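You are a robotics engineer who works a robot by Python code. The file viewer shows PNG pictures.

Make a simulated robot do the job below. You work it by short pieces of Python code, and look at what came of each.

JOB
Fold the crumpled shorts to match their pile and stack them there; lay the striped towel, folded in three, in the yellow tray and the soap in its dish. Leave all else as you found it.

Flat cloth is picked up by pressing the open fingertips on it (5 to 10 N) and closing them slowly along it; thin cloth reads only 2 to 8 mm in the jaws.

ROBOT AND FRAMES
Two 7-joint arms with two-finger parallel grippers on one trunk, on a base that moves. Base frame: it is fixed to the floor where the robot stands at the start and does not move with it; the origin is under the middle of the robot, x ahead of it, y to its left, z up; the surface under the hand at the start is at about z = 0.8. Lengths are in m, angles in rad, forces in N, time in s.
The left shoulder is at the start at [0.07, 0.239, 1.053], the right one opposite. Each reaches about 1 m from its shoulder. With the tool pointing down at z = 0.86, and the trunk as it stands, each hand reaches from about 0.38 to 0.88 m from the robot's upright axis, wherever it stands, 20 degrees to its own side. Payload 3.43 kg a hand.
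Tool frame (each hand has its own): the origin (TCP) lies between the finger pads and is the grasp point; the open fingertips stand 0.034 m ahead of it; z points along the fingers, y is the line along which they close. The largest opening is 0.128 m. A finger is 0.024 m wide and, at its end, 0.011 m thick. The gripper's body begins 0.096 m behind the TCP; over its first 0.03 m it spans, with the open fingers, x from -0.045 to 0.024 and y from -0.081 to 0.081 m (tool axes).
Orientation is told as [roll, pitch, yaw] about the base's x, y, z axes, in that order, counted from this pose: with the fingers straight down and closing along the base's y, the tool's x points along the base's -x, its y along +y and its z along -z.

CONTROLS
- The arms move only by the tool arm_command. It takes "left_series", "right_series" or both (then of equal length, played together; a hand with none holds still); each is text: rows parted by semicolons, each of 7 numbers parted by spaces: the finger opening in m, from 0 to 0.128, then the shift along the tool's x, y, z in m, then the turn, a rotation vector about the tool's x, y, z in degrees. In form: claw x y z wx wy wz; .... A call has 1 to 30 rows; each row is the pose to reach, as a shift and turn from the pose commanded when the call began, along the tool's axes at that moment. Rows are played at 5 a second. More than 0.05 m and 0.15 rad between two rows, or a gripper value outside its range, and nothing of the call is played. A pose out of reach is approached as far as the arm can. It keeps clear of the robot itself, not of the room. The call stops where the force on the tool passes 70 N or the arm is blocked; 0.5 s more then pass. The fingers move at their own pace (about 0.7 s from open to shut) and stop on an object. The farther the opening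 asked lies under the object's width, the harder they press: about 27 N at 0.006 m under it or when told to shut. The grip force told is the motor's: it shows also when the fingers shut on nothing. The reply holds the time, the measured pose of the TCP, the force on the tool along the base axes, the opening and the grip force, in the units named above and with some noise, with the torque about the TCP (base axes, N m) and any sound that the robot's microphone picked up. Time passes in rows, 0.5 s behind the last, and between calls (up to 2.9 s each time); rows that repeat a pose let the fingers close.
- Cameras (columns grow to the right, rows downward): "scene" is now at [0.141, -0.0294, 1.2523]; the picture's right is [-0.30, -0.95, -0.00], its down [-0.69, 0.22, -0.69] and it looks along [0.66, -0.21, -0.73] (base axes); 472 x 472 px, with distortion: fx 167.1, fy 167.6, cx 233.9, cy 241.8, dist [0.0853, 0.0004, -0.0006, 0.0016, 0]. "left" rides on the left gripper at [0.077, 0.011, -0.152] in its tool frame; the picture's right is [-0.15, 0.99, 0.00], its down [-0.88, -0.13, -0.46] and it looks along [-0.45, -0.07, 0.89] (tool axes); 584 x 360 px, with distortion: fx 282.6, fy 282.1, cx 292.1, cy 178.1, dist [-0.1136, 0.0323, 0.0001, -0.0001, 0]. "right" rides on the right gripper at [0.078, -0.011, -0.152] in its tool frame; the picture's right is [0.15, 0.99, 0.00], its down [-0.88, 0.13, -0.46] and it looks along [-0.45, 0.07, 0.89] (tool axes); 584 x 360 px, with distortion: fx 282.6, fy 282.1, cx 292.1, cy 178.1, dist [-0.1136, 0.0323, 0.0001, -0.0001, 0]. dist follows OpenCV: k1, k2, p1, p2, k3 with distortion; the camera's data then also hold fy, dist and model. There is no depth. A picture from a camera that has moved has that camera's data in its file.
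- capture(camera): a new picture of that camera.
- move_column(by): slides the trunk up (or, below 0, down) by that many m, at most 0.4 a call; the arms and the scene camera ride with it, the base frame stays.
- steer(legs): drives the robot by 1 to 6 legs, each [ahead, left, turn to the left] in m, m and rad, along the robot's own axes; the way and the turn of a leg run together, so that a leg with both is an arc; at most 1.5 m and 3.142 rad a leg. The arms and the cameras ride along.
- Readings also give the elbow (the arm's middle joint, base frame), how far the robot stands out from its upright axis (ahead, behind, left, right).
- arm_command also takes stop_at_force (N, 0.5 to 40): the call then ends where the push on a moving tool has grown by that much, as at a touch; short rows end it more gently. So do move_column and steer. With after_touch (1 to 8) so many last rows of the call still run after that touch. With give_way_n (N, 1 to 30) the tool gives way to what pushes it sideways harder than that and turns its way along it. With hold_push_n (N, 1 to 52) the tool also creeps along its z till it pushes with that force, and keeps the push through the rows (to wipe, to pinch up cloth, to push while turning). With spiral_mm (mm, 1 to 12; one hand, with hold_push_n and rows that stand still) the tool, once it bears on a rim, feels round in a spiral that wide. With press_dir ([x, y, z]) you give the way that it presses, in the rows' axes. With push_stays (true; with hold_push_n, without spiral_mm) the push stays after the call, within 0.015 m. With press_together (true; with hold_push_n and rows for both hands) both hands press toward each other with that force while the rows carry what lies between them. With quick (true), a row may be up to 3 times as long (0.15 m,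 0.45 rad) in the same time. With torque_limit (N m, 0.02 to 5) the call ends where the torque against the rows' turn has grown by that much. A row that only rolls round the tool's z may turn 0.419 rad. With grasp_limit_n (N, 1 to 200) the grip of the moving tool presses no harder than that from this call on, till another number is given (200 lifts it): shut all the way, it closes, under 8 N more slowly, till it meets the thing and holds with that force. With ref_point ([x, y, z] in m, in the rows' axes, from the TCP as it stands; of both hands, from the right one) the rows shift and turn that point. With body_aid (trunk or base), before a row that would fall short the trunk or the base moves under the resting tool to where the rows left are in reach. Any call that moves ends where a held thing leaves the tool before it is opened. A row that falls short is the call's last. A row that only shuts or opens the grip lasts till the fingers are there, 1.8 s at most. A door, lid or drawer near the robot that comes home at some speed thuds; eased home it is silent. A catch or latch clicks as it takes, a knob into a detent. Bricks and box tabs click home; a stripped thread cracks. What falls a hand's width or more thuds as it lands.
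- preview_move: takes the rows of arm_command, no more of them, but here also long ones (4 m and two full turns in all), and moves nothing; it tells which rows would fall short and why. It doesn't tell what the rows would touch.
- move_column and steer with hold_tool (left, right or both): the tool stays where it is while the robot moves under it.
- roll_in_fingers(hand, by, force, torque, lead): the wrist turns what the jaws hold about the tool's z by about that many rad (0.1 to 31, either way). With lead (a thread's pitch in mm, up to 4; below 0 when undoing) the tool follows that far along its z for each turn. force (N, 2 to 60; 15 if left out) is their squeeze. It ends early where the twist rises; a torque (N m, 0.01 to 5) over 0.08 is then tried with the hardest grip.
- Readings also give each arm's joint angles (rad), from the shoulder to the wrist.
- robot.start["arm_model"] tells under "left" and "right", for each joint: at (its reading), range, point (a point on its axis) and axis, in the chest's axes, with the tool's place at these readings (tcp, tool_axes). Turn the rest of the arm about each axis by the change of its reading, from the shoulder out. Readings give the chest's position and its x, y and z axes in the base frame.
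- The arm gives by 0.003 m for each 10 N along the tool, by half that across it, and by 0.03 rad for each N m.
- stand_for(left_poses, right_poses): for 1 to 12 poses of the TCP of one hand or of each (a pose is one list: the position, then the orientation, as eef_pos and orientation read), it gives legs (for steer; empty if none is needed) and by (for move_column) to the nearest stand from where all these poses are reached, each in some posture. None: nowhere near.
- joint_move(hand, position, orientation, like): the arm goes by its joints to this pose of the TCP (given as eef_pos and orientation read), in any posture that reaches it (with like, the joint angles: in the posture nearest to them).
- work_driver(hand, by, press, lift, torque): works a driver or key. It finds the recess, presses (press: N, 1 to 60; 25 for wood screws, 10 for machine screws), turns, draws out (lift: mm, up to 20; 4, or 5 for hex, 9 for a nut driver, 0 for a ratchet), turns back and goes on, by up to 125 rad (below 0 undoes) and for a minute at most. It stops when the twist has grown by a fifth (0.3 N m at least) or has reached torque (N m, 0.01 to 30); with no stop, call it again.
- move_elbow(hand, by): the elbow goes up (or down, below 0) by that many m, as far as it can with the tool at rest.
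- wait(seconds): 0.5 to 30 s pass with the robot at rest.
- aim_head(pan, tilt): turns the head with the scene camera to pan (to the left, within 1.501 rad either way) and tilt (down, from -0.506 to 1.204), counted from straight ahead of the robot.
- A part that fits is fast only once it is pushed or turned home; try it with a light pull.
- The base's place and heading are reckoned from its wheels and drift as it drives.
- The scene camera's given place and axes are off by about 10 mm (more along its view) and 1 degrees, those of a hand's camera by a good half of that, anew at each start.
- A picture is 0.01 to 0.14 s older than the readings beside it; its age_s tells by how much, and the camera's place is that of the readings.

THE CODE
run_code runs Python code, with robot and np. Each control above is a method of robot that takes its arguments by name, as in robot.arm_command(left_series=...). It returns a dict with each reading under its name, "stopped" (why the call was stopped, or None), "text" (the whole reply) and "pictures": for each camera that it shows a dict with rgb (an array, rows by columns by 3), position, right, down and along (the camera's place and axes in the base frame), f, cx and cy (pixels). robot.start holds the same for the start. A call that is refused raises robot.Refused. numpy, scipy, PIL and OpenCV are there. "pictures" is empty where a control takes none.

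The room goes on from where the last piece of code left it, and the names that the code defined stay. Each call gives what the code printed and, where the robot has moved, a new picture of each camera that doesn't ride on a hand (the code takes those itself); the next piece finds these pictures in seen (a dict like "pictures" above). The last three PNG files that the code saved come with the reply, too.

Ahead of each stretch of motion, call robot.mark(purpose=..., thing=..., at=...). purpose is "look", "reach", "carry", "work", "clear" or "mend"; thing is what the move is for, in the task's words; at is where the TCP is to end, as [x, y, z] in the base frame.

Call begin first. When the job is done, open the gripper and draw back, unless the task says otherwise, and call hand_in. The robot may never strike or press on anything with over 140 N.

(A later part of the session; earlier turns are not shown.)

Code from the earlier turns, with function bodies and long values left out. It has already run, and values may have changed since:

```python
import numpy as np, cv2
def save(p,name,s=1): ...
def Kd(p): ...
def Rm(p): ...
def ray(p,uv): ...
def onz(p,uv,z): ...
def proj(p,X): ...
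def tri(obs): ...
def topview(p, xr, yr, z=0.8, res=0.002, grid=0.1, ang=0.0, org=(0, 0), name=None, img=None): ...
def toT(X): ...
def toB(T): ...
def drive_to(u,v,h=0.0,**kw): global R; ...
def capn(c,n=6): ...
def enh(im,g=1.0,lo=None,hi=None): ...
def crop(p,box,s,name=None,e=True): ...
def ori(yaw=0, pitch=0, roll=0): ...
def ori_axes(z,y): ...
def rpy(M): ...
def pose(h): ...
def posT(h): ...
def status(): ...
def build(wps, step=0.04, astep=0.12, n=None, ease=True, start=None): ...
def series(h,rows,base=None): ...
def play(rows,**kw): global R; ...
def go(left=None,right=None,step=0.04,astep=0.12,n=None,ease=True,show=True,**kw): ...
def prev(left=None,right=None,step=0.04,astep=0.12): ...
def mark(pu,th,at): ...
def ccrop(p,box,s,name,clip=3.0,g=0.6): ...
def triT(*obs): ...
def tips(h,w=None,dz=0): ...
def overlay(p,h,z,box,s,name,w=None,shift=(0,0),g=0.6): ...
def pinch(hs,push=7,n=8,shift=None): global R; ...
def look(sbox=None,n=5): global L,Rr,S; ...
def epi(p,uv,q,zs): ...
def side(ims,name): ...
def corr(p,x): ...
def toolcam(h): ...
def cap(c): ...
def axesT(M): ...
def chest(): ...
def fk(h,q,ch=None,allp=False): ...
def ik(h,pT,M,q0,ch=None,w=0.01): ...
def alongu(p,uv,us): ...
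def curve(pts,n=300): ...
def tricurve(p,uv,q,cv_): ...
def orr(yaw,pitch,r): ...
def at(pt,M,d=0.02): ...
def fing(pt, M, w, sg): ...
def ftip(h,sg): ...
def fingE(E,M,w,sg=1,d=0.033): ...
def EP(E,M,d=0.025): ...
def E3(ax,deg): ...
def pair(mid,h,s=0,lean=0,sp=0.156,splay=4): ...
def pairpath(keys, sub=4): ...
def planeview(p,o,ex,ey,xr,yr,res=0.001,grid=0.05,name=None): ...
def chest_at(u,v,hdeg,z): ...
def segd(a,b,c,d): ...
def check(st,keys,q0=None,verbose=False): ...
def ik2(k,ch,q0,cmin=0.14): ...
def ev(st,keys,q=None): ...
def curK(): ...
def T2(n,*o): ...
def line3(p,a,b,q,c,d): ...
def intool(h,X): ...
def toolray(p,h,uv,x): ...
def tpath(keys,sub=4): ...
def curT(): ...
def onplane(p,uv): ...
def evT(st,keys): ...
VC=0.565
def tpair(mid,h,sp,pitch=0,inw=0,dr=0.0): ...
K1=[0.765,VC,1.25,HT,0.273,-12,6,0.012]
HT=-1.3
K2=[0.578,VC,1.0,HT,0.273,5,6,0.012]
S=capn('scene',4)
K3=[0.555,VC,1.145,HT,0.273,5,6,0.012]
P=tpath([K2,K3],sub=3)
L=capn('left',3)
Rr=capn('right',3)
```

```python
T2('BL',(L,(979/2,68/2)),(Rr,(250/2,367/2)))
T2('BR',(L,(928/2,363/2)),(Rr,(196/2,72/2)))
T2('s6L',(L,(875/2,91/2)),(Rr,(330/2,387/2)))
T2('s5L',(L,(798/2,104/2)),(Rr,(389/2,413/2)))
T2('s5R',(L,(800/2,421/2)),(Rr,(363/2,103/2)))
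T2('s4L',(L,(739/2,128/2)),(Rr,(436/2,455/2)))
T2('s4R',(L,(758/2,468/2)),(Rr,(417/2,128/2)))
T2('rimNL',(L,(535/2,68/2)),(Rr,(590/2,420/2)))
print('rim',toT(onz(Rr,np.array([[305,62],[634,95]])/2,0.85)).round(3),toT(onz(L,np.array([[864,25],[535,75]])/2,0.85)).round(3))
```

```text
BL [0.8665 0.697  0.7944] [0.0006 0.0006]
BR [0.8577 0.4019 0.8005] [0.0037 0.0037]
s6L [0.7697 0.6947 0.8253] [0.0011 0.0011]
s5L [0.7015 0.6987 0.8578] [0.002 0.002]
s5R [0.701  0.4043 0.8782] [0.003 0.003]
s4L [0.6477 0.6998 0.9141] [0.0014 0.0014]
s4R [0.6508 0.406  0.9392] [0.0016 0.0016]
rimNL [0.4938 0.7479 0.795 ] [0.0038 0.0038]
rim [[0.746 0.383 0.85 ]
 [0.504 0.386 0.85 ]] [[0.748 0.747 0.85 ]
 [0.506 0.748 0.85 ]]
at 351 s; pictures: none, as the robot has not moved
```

```python
K4=[0.69,VC-0.003,0.852,HT,0.273,35,6,0.004]
P=tpath([K3,[0.548,VC,1.06,HT,0.273,6,6,0.012],[0.552,VC,0.99,HT,0.273,10,6,0.012],[0.585,VC,0.943,HT,0.273,18,6,0.012],[0.64,VC-0.002,0.902,HT,0.273,28,6,0.010],K4],sub=3)
p,M,g=P['right'][-1]; P['right'][-1]=(p+[-0.006,0,0],M,g)
prev(**P)
mark('work','striped towel',[0.705,VC,0.875])
go(**P,step=0.022)
L=capn('left',3); Rr=capn('right',3); S=capn('scene',4); save(L,'l.png',2); save(Rr,'r.png',2); ccrop(S,(120,220,310,380),6,'s.png',g=0.9,clip=1.0)
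```

```text
rows 11 every row is in reach
t 355.4 stopped None
left [0.7089 0.7009 0.8751] rpy [-35.   -5.  -87.9] w 0.0032 gf 7.8 F [-0.4  1.6 -1.1] q [1.189, 0.422, -1.726, 0.955, 1.848, -1.595, -1.075] elb [0.57 0.86 1.22]
right [0.6948 0.4236 0.8718] rpy [35.  -5.  85.4] w 0.0053 gf 4.5 F [ 0.5  0.6 -0.6] q [1.18, 0.182, -1.745, 0.942, 1.909, -1.499, -0.803] elb [0.6  0.19 1.21]
  >> left joints allow a turn about the tool's z of: [1.92, -4.189]
  >> right joints allow a turn about the tool's z of: [4.014, -2.094]
at 355 s; pictures: scene, l.png, r.png, s.png
```

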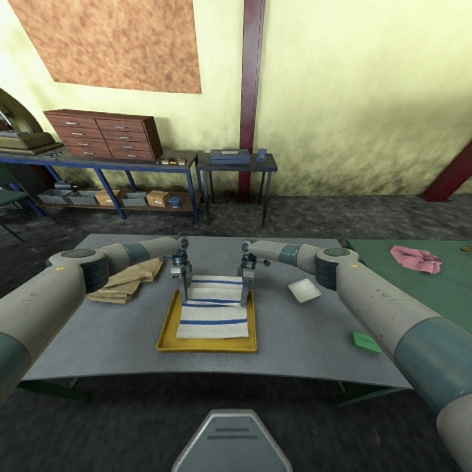

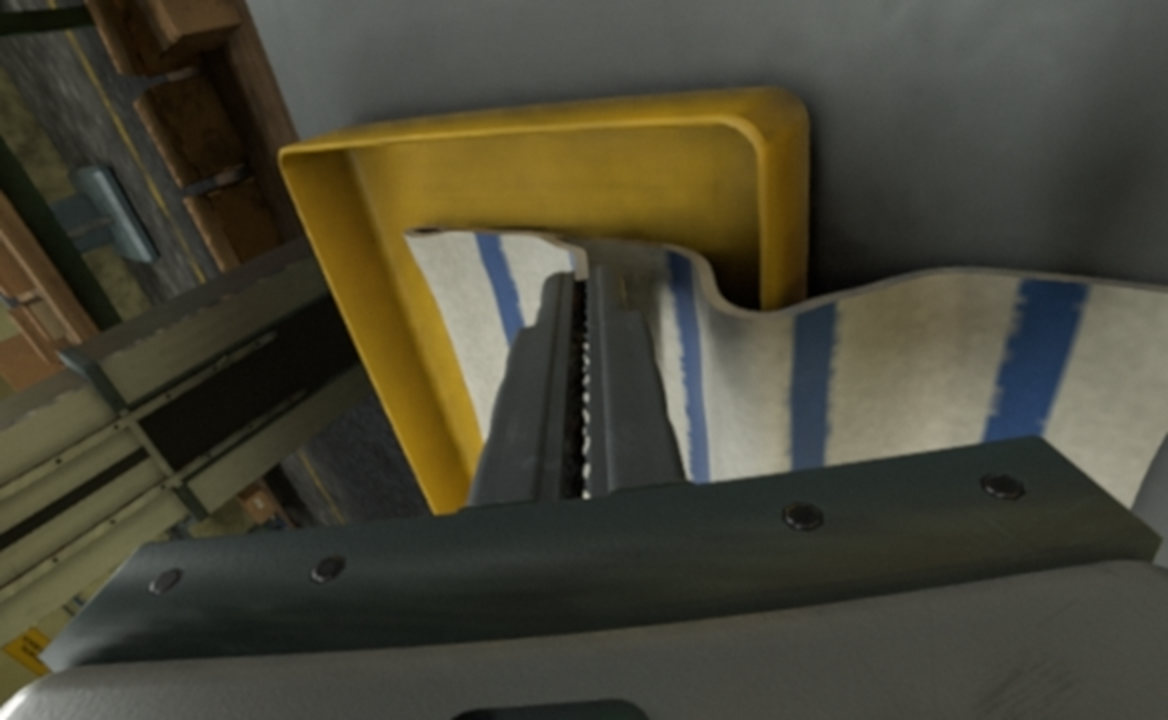

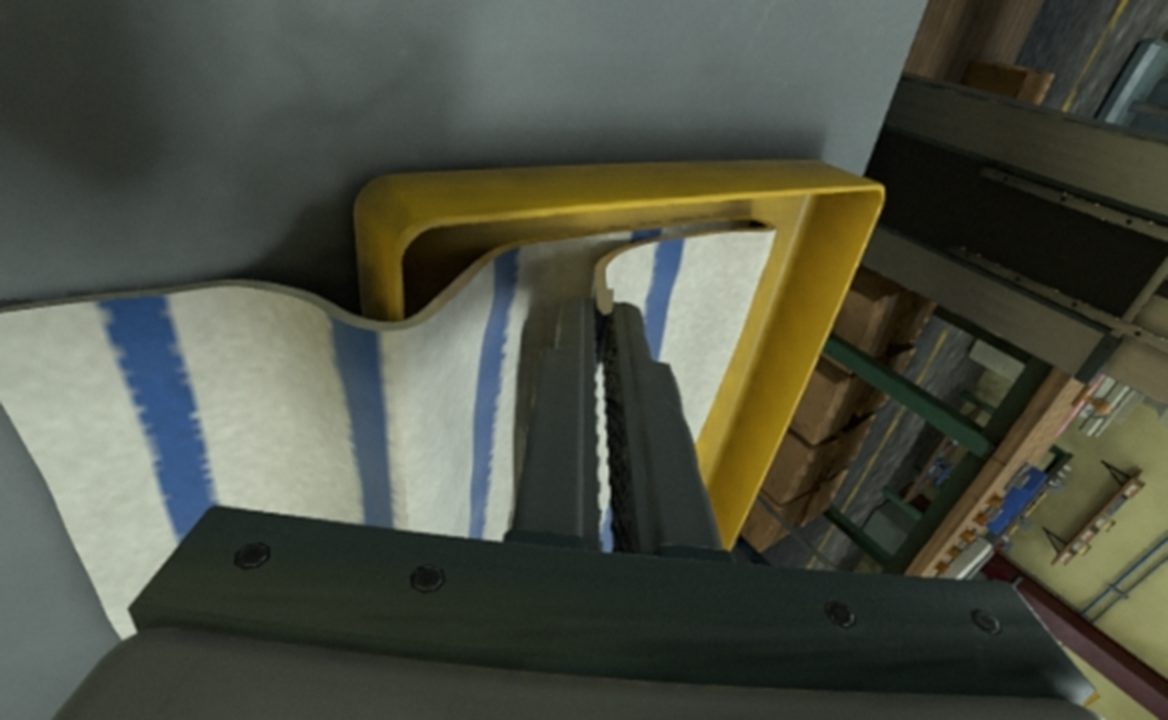

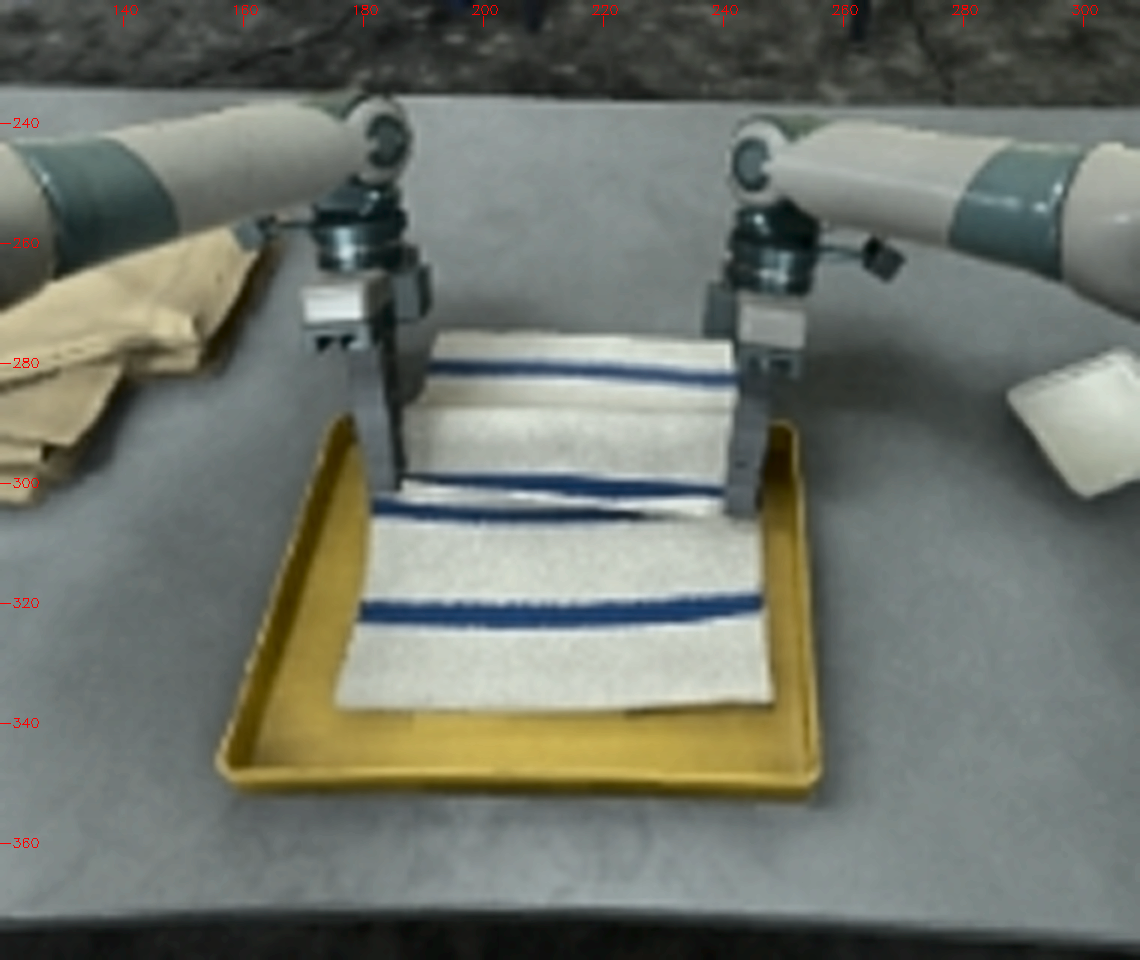

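```python
print('crease L',toT(onz(L,np.array([[406,235],[480,435]])/2,0.822)).round(3),'R',toT(onz(Rr,np.array([[775,230],[697,440]])/2,0.822)).round(3))
print('s2 L',toT(onz(L,np.array([[488,234]])/2,0.82)).round(3),'R',toT(onz(Rr,np.array([[672,240]])/2,0.82)).round(3))
print('s4 R',toT(onz(Rr,np.array([[647,230]])/2,0.812)).round(3))
print('s5 L',toT(onz(L,np.array([[678,250]])/2,0.82)).round(3),'R',toT(onz(Rr,np.array([[507,250]])/2,0.82)).round(3))
print('s7 L',toT(onz(L,np.array([[1055,281]])/2,0.81)).round(3),'R',toT(onz(Rr,np.array([[132,298]])/2,0.81)).round(3))
print('B edge R',toT(onz(Rr,np.array([[0,400],[120,635]])/2,0.81)).round(3))
print(ftip('left',1),ftip('left',-1),ftip('right',1),ftip('right',-1))
ccrop(Rr,(230,90,420,190),6,'r.png',g=0.8,clip=1.5); ccrop(L,(190,90,380,190),6,'l.png',g=0.8,clip=1.5)
```

```text
crease L [[0.563 0.704 0.822]
 [0.566 0.571 0.822]] R [[0.556 0.412 0.822]
 [0.567 0.546 0.822]]
s2 L [[0.62  0.707 0.82 ]] R [[0.623 0.41  0.82 ]]
s4 R [[0.631 0.408 0.812]]
s5 L [[0.713 0.708 0.82 ]] R [[0.702 0.404 0.82 ]]
s7 L [[0.823 0.706 0.81 ]] R [[0.812 0.405 0.81 ]]
B edge R [[0.849 0.429 0.81 ]
 [0.856 0.541 0.81 ]]
[0.6953 0.6976 0.8433] [0.6837 0.6979 0.8514] [0.6688 0.4277 0.8487] [0.6822 0.4274 0.8394]
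at 355 s; pictures: r.png, l.png
```

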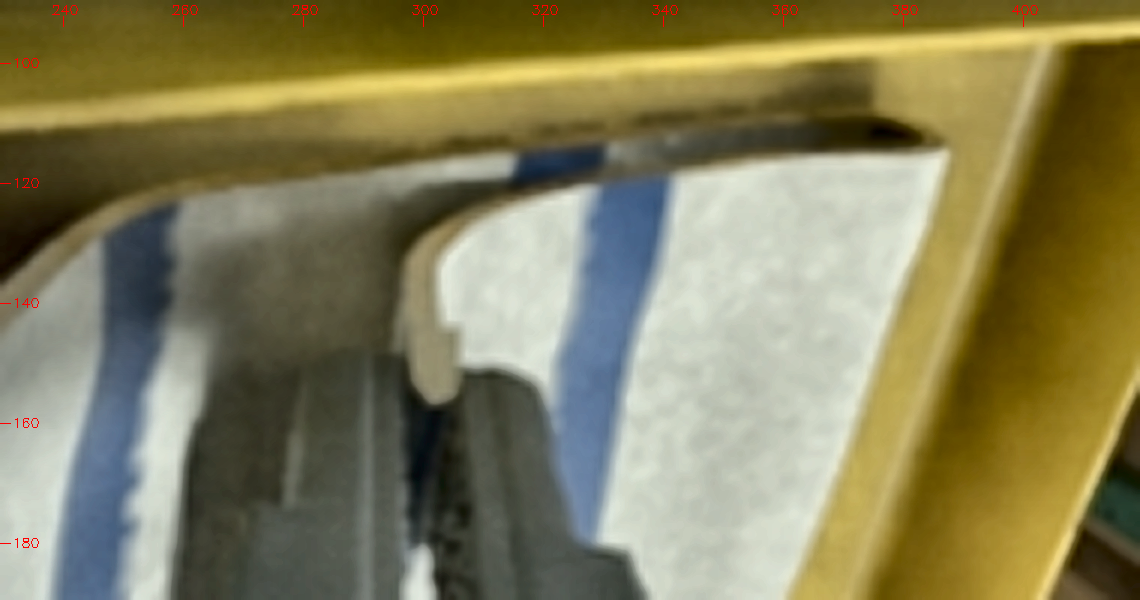

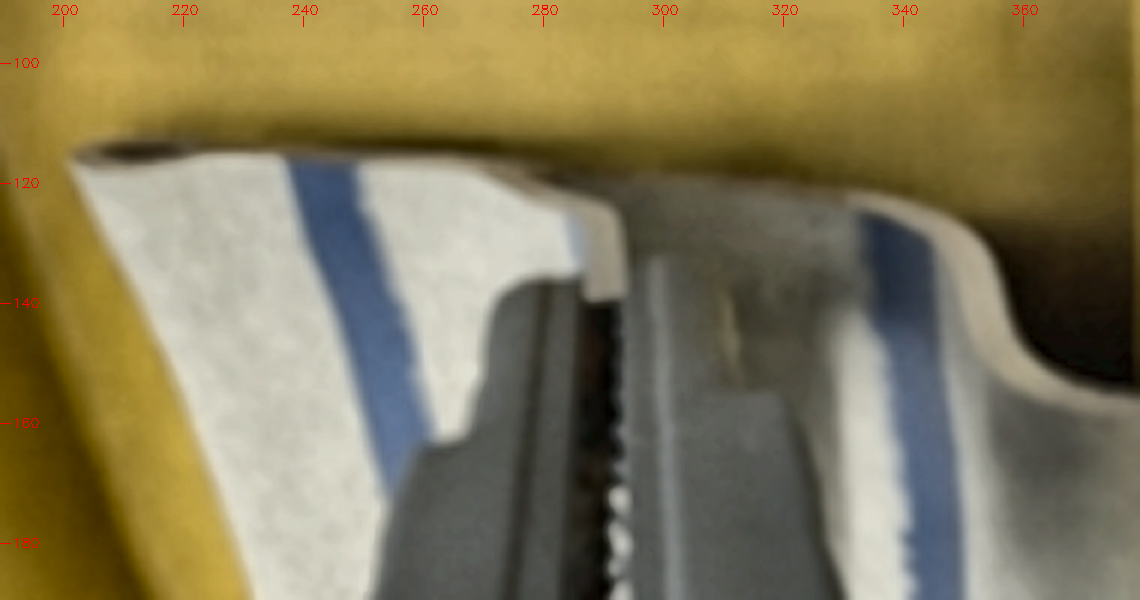

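```python
pl0,pr0=posT('left'),posT('right'); ML0,MR0=pose('left')[1],pose('right')[1]
a=pl0+[-0.003,0,-0.012]; b=pr0+[-0.013,0,-0.008]
mark('work','striped towel',a)
rows=build(dict(left=[(a,ML0,0)],right=[(b,MR0,0)]),n=2)
for dz,g in ((0.003,0.016),(0.006,0.03)):
    rows['left'].append((toB(a+[0,0,dz]),ML0,g)); rows['right'].append((toB(b+[0,0,dz]),MR0,g))
play(rows); status()
L=capn('left',3); Rr=capn('right',3); save(L,'l.png',2); save(Rr,'r.png',2)
```

```text
t 356.8 stopped None
left [0.7058 0.701  0.8688] rpy [-35.1  -5.  -87.9] w 0.0301 gf 0.0 F [-0.2  2.  -1.9] q [1.176, 0.424, -1.723, 0.955, 1.84, -1.59, -1.075] elb [0.57 0.86 1.22]
right [0.682  0.4237 0.8697] rpy [34.9 -4.9 85.6] w 0.0301 gf 0.0 F [ 0.9  0.3 -1.5] q [1.175, 0.208, -1.745, 1.014, 1.894, -1.478, -0.761] elb [0.6  0.18 1.21]
  >> left joints allow a turn about the tool's z of: [1.92, -4.189]
  >> right joints allow a turn about the tool's z of: [4.014, -2.269]
at 357 s; pictures: scene, l.png, r.png
```

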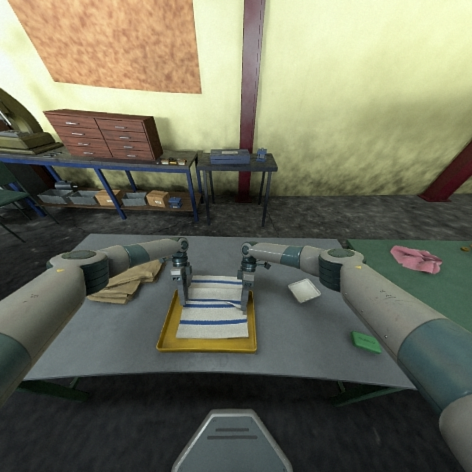

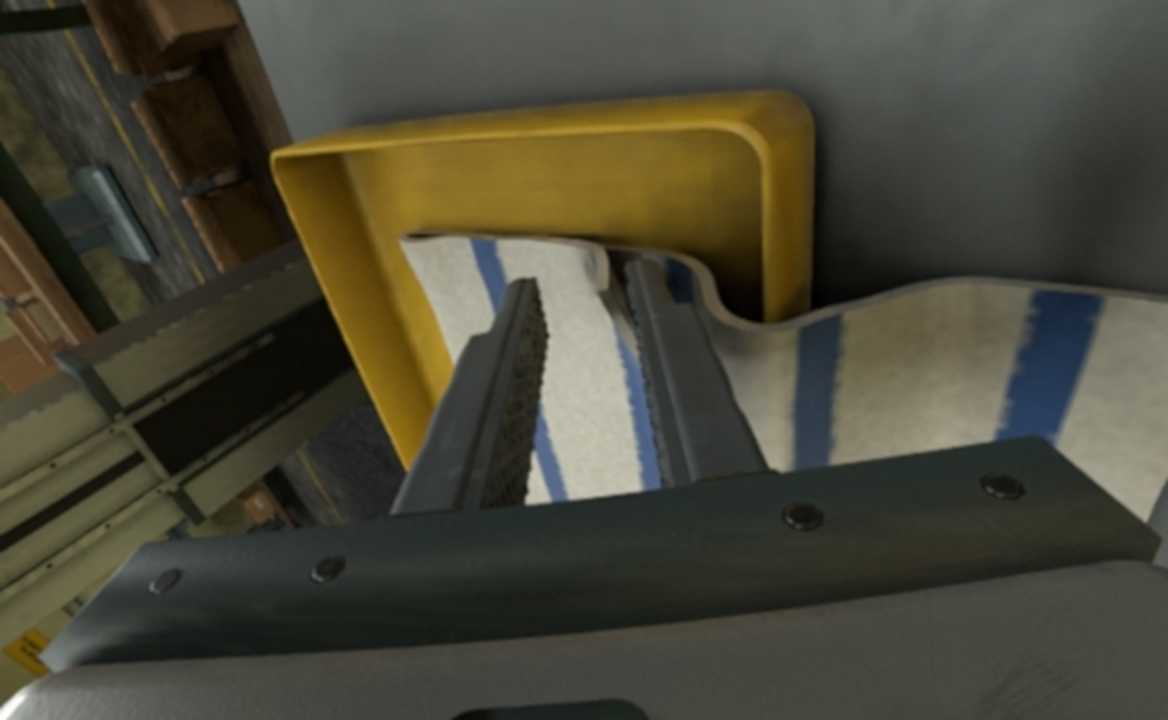

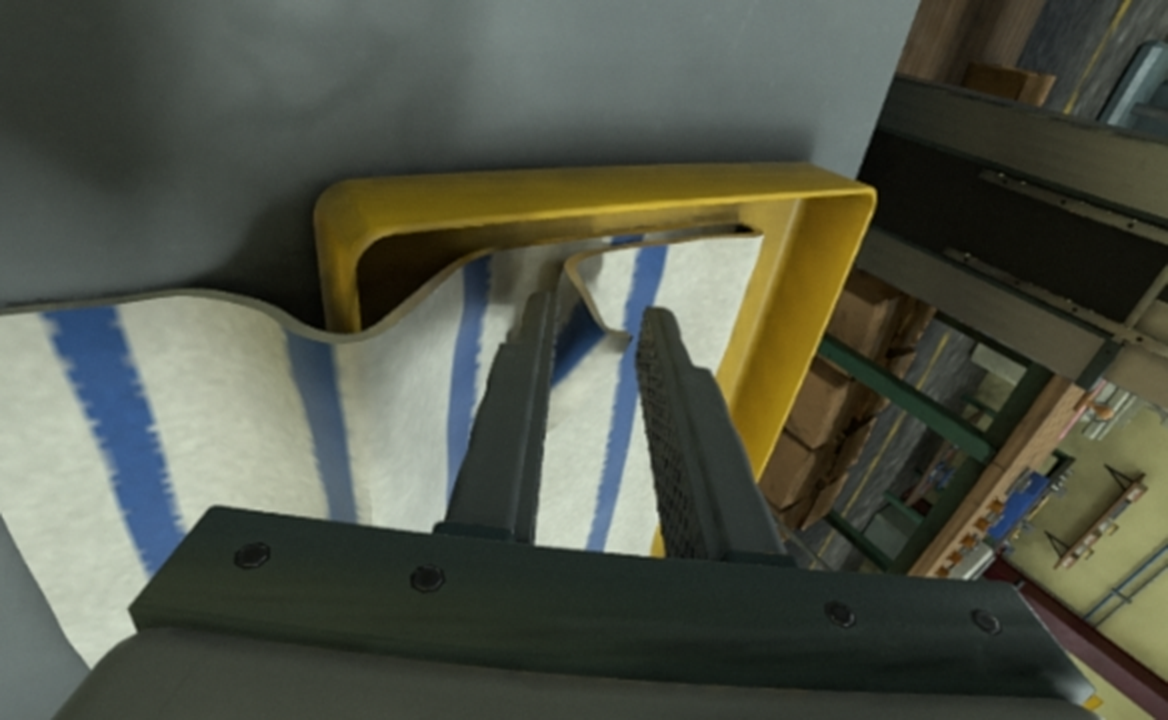

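```python
a,b=posT('left'),posT('right')
MLv=ori(-90-1.8,0); MRv=ori(90-1.8,0)
gL=np.array([0.848,0.686,0.885]); gR=np.array([0.837,0.422,0.885])
(_,MLm,_),(_,MRm,_)=tpair([0.7,VC,0.9],HT,0.27,20,3)
WL=[(a+[0.028,0,0.02],ML0,0.032),((0.79,0.693,0.935),MLm,0.034),(gL,MLv,0.034)]
WR=[(b+[0.032,0,0.018],MR0,0.032),((0.78,0.423,0.935),MRm,0.034),(gR,MRv,0.034)]
prev(left=WL,right=WR)
mark('reach','striped towel',[0.848,0.686,0.84])
go(left=WL,right=WR,step=0.02)
L=capn('left',4); Rr=capn('right',4); S=capn('scene',4)
overlay(L,'left',0.807,(60,40,460,260),3,'l.png',g=1.0); overlay(Rr,'right',0.807,(150,40,550,260),3,'r.png',g=1.0); ccrop(S,(120,220,310,380),6,'s.png',g=0.9,clip=1.0)
```

```text
rows 8 every row is in reach
t 359.5 stopped None
left [0.8483 0.6859 0.8851] rpy [ -0.2   0.2 -91.8] w 0.0329 gf 0.1 F [0.2 0.5 0.6] q [1.285, 0.412, -1.765, 1.063, 1.477, -1.18, -0.918] elb [0.58 0.85 1.26]
right [0.8373 0.4213 0.8847] rpy [ 0.3 -0.3 88. ] w 0.0333 gf 0.1 F [ 0.4 -0.5  0.2] q [1.319, 0.155, -1.868, 1.0, 1.538, -1.152, -0.635] elb [0.62 0.2  1.26]
  >> left joints allow a turn about the tool's z of: [1.92, -3.84]
  >> right joints allow a turn about the tool's z of: [3.665, -2.269]
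at 359 s; pictures: scene, l.png, r.png, s.png
```

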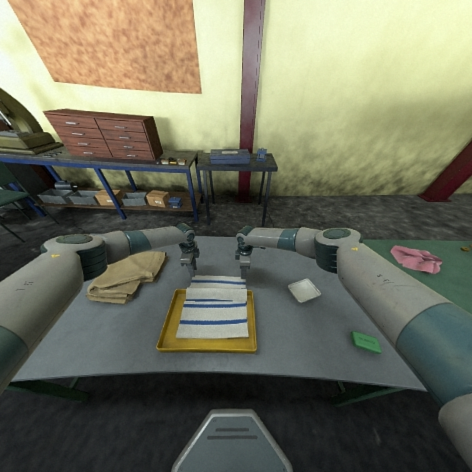

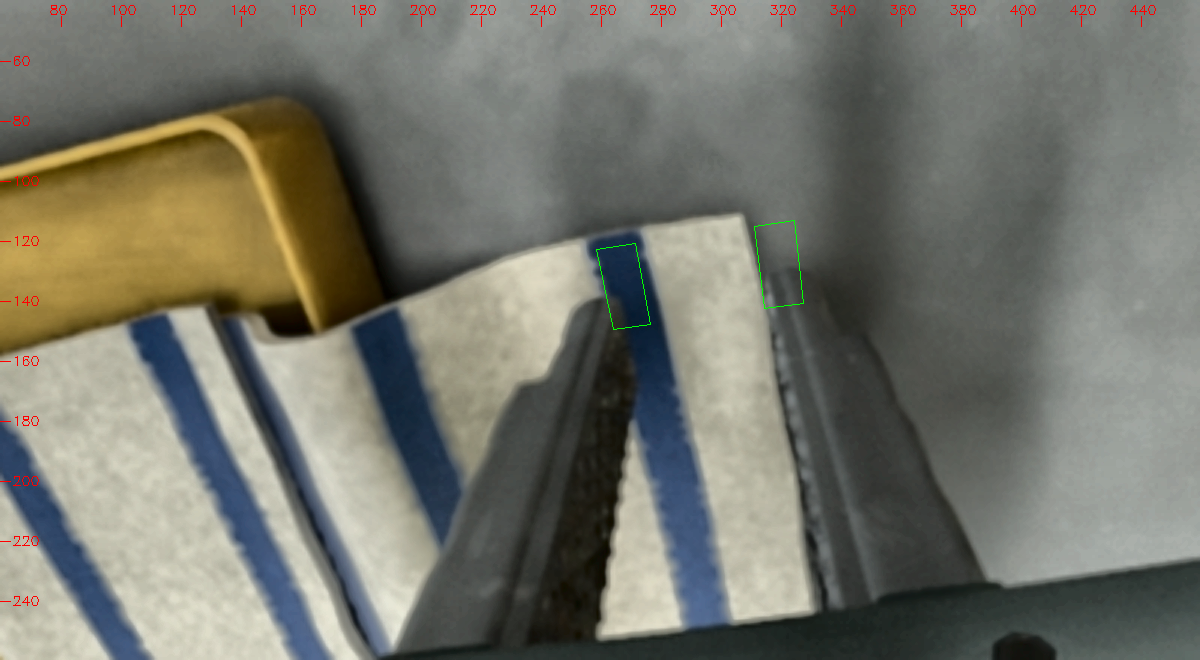

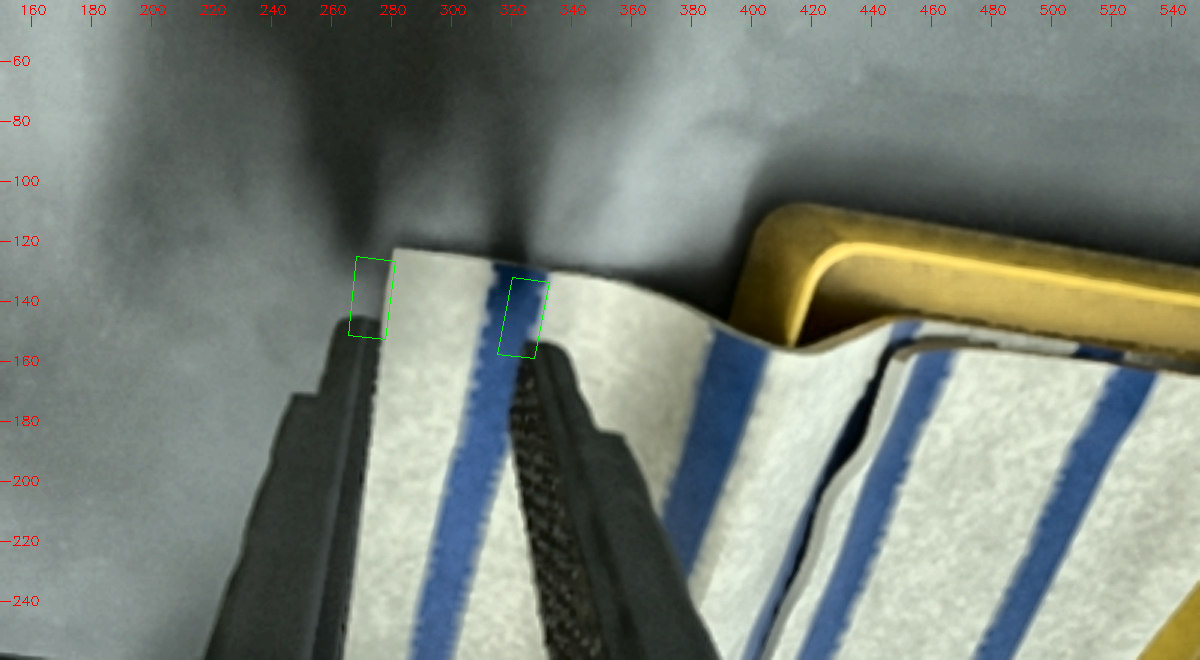

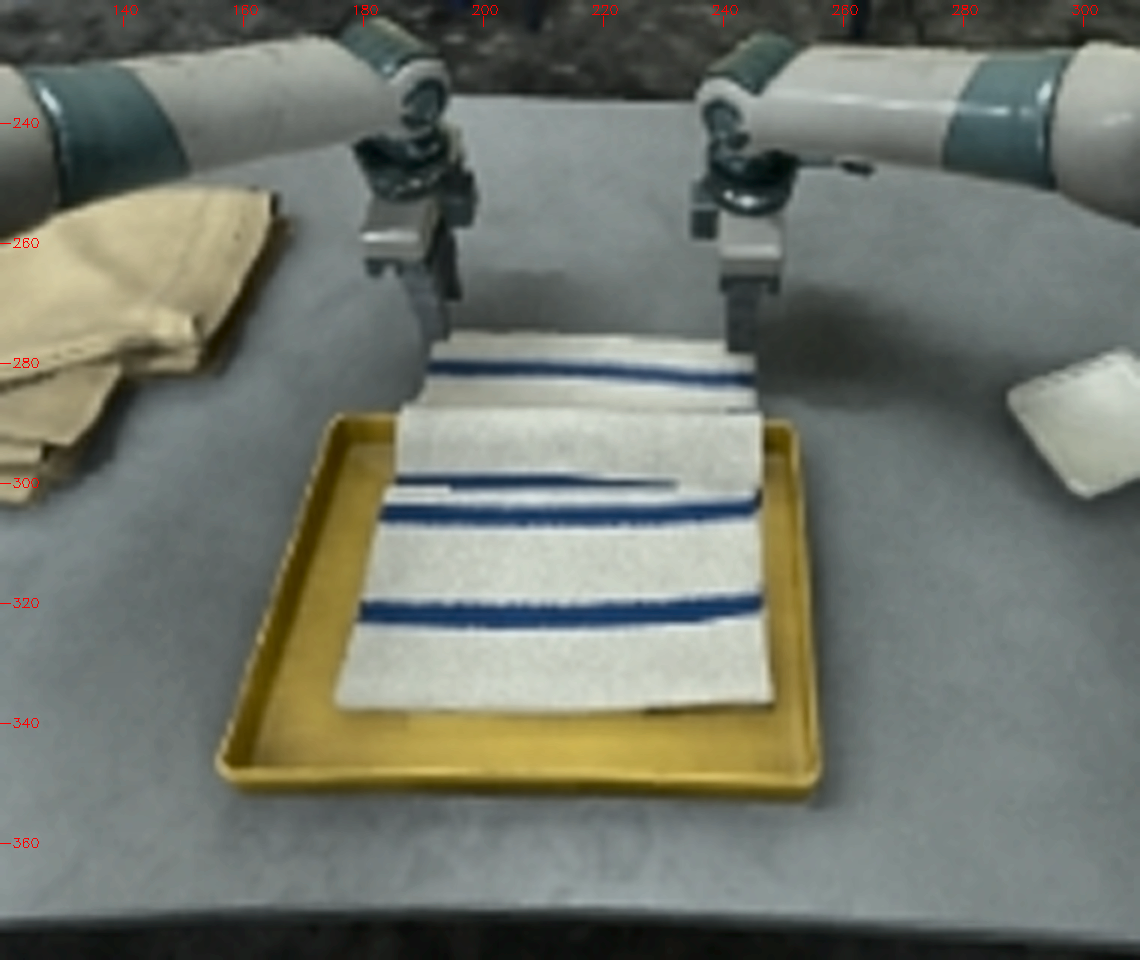

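```python
gL=np.array([0.849,0.684,0.85]); gR=np.array([0.841,0.423,0.85])
go(left=[(gL,MLv,0.034)],right=[(gR,MRv,0.034)],step=0.02,show=False)
go(left=[(gL-[0,0,0.018],MLv,0.034)],right=[(gR-[0,0,0.018],MRv,0.034)],step=0.004,stop_at_force=4)
L=capn('left',2); Rr=capn('right',2); save(L,'l.png',1.5); save(Rr,'r.png',1.5)
```

```text
t 362.1 stopped stopped in row 6 (left hand): the force on the tool changed by as much as was asked; the commanded pose now lies on the row's line, as far along as the tool got
left [0.8493 0.684  0.8378] rpy [  0.1   0.  -91.8] w 0.0329 gf 0.1 F [ 0.  -0.2  2.6] q [1.216, 0.358, -1.775, 0.937, 1.48, -1.108, -0.979] elb [0.58 0.83 1.23]
right [0.8417 0.4223 0.8375] rpy [ 0.  -0.3 88.5] w 0.0333 gf 0.7 F [ 1.  -0.4  1. ] q [1.232, 0.096, -1.854, 0.836, 1.518, -1.108, -0.73] elb [0.61 0.22 1.23]
  >> left joints allow a turn about the tool's z of: [1.92, -4.014]
  >> right joints allow a turn about the tool's z of: [3.665, -2.269]
  >> stopped in row 6 (left hand): the force on the tool changed by as much as was asked; the commanded pose now lies on the row's line, as far along as the tool got
at 362 s; pictures: scene, l.png, r.png
```

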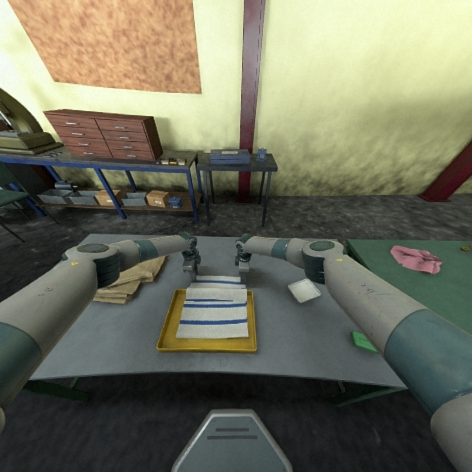

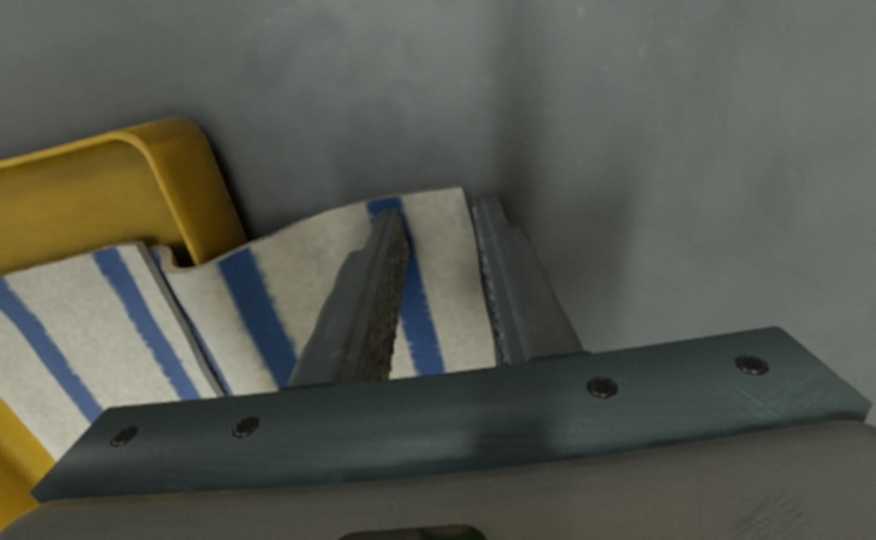

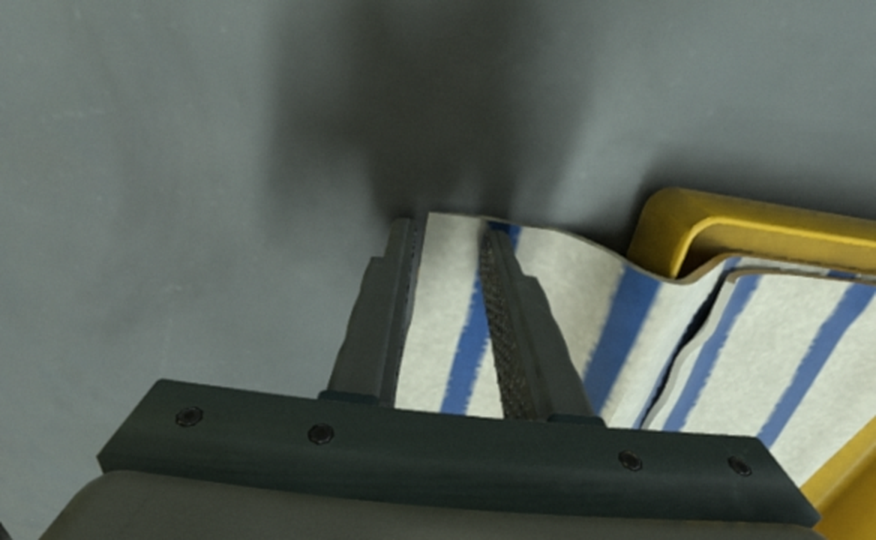

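```python
pinch(['left','right'],7,5,shift=(-0.007,0,0))
L=capn('left',2); Rr=capn('right',2); save(L,'l.png',1.5); save(Rr,'r.png',1.5)
```

```text
t 364.2 stopped None
left [0.8427 0.6837 0.8374] rpy [  0.1  -0.2 -91.7] w 0.0059 gf 4.1 F [1.6 0.2 6.9] q [1.215, 0.374, -1.777, 0.974, 1.468, -1.105, -0.955] elb [0.58 0.84 1.23]
right [0.8356 0.4227 0.8363] rpy [-0.  -0.3 88.4] w 0.0038 gf 27.0 F [ 2.  -0.2  6.5] q [1.23, 0.106, -1.855, 0.867, 1.506, -1.107, -0.703] elb [0.61 0.22 1.23]
  >> left joints allow a turn about the tool's z of: [1.92, -4.014]
  >> right joints allow a turn about the tool's z of: [3.665, -2.269]
at 364 s; pictures: scene, l.png, r.png
```

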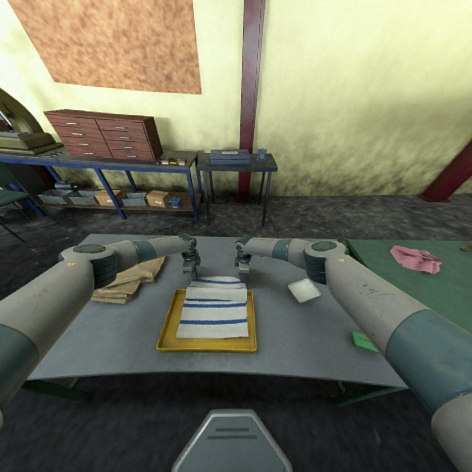

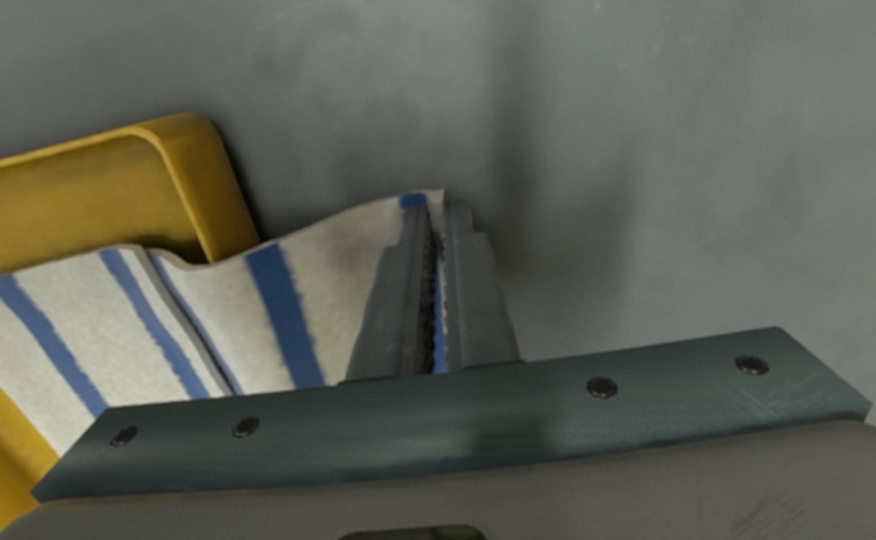

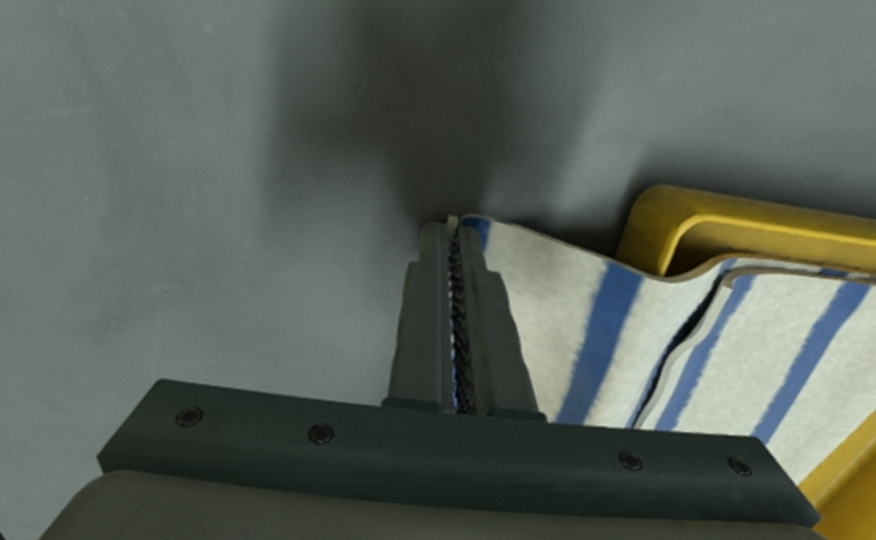

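```python
K0=curT(); print(np.round(K0,3)); sp=K0[4]+0.001
K5=[0.597,0.558,0.848,-1.6,sp,-35,0]
P=tpath([K0,[0.832,0.553,0.86,-1.6,sp,3,0],[0.805,0.554,0.908,-1.6,sp,3,0],[0.76,0.555,0.935,-1.6,sp,0,0],[0.71,0.556,0.933,-1.6,sp,-10,0],[0.66,0.557,0.908,-1.6,sp,-20,0],[0.622,0.558,0.875,-1.6,sp,-30,0],K5],sub=3)
prev(**P,step=0.02)
```

```text
[ 0.839  0.553  0.809 -1.577  0.261 -0.057  0.229]
rows 20 every row is in reach
at 364 s; pictures: scene
```

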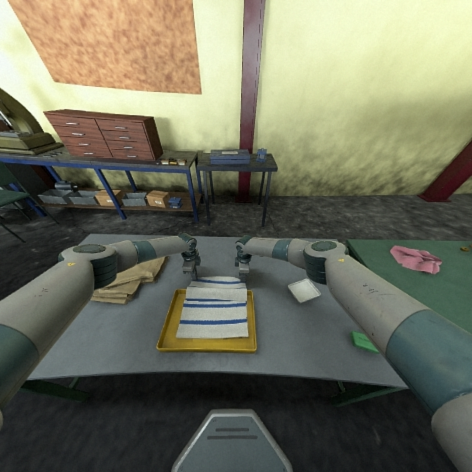

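```python
mark('work','striped towel',[0.58,0.558,0.87])
go(**P,step=0.02)
L=capn('left',3); Rr=capn('right',3); S=capn('scene',4); save(L,'l.png',2); save(Rr,'r.png',2); ccrop(S,(120,220,310,380),6,'s.png',g=0.9,clip=1.0)
```

```text
t 368.8 stopped None
left [0.5837 0.6905 0.8678] rpy [ 35.    0.1 -91.6] w 0.0056 gf 4.7 F [-1.  -0.   1.9] q [0.976, 0.827, -1.967, 2.239, 0.056, -1.335, 0.218] elb [0.44 1.01 1.19]
right [0.5755 0.4279 0.8673] rpy [-35.2   0.1  88.4] w 0.0032 gf 27.0 F [-0.7 -0.3  1.9] q [1.168, 0.237, -2.199, 2.11, 0.325, -1.613, 0.684] elb [0.59 0.16 1.19]
  >> left joints allow a turn about the tool's z of: [3.665, -4.712]
  >> right joints allow a turn about the tool's z of: [4.189, -4.014]
at 369 s; pictures: scene, l.png, r.png, s.png
```

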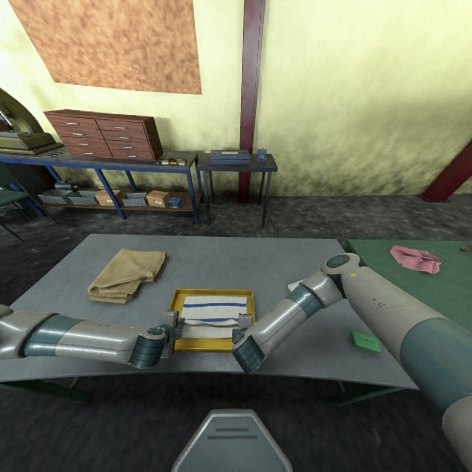

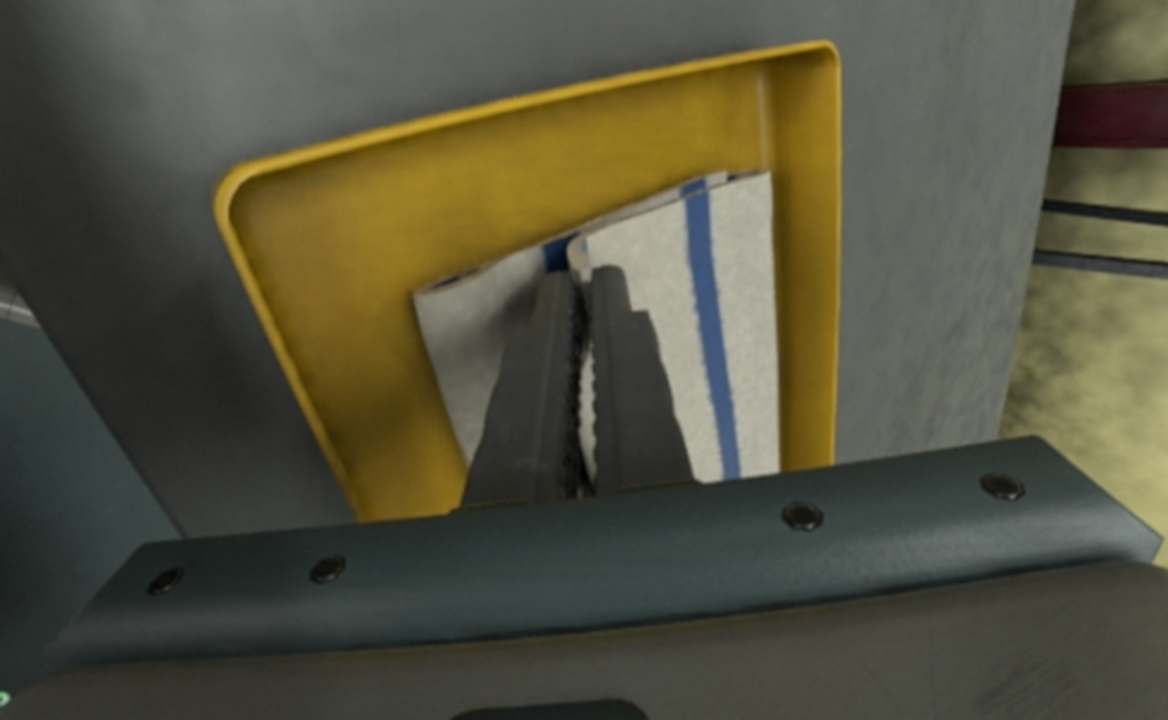

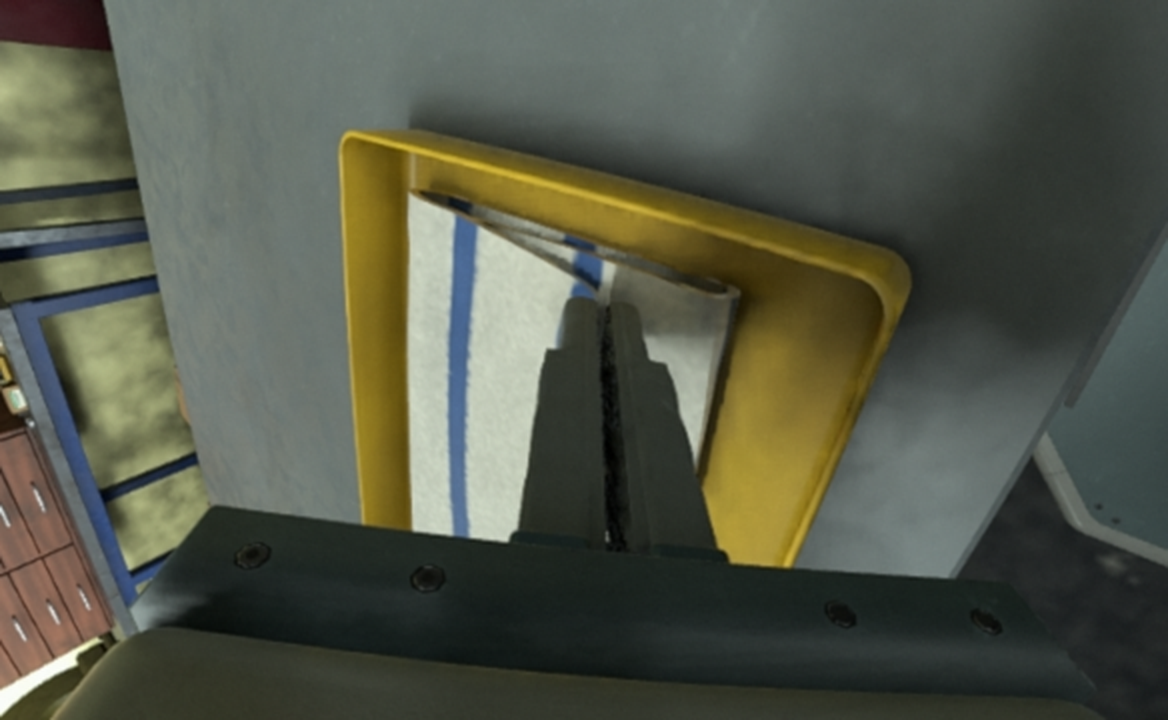

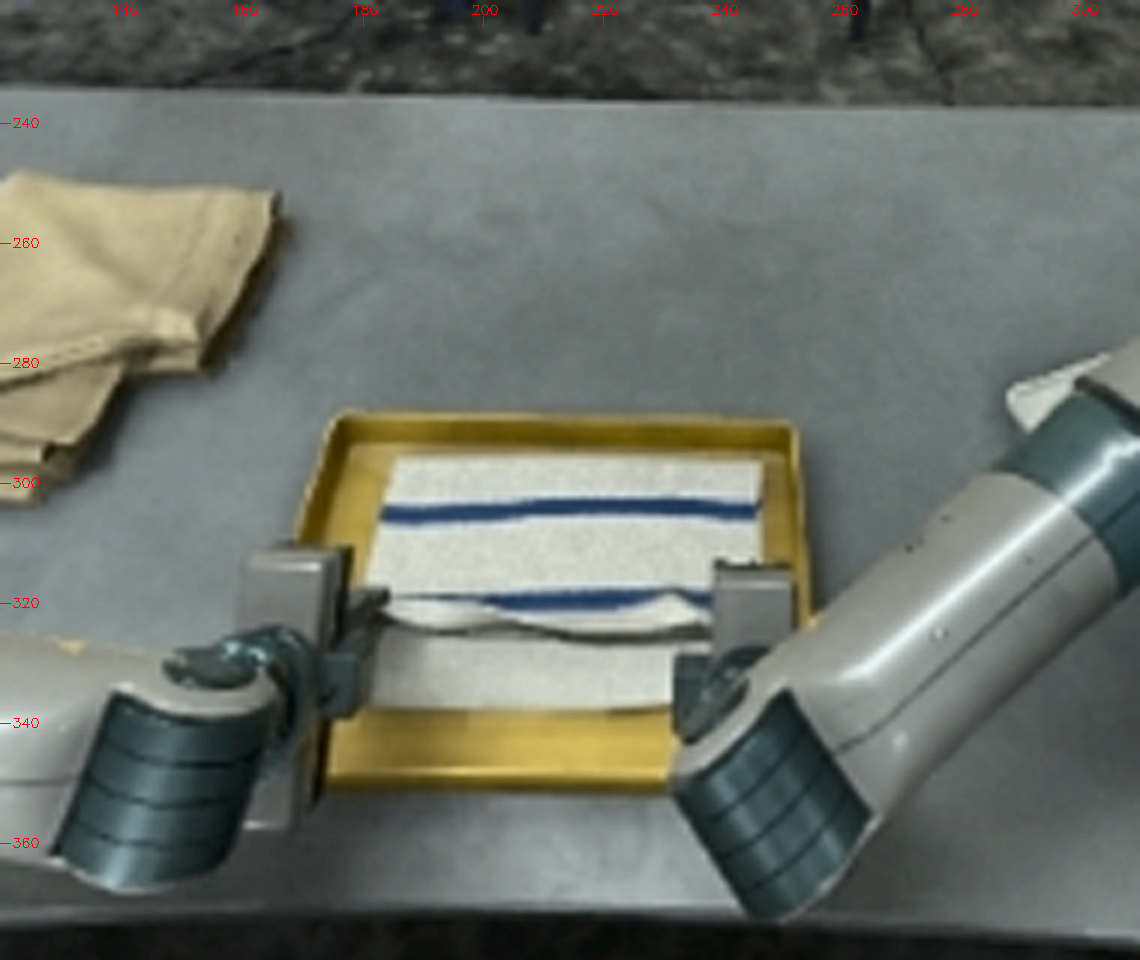

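```python
print('far crease L',toT(onz(L,np.array([[770,172],[778,470]])/2,0.817)).round(3),'R',toT(onz(Rr,np.array([[410,192],[411,525]])/2,0.817)).round(3))
print('near crease L',toT(onz(L,np.array([[414,293],[465,465]])/2,0.817)).round(3),'R',toT(onz(Rr,np.array([[740,290],[703,470]])/2,0.817)).round(3))
print('A edge L',toT(onz(L,np.array([[726,172]])/2,0.812)).round(3))
print('s6 L',toT(onz(L,np.array([[697,195]])/2,0.818)).round(3),'R',toT(onz(Rr,np.array([[466,219]])/2,0.82)).round(3))
print('A s2 L',toT(onz(L,np.array([[555,241]])/2,0.813)).round(3),'R',toT(onz(Rr,np.array([[590,250]])/2,0.815)).round(3))
print('wall floor line',toT(onz(L,np.array([[771,120]])/2,0.805)).round(3),toT(onz(Rr,np.array([[411,170]])/2,0.805)).round(3))
print(ftip('left',1),ftip('left',-1),ftip('right',1),ftip('right',-1))
ccrop(Rr,(195,80,385,180),6,'r.png',g=0.8,clip=1.5); ccrop(L,(200,70,400,170),6,'l.png',g=0.8,clip=1.5)
```

```text
far crease L [[0.733 0.703 0.817]
 [0.735 0.515 0.817]] R [[0.73  0.406 0.817]
 [0.736 0.63  0.817]]
near crease L [[0.553 0.707 0.817]
 [0.55  0.636 0.817]] R [[0.555 0.406 0.817]
 [0.552 0.482 0.817]]
A edge L [[0.708 0.709 0.812]]
s6 L [[0.682 0.705 0.818]] R [[0.686 0.41  0.82 ]]
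A s2 L [[0.611 0.706 0.813]] R [[0.62  0.409 0.815]]
wall floor line [[0.75  0.724 0.805]] [[0.744 0.398 0.805]]
[0.61   0.6899 0.8447] [0.5964 0.6902 0.8352] [0.5893 0.4275 0.8354] [0.6009 0.4272 0.8436]
at 369 s; pictures: r.png, l.png
```

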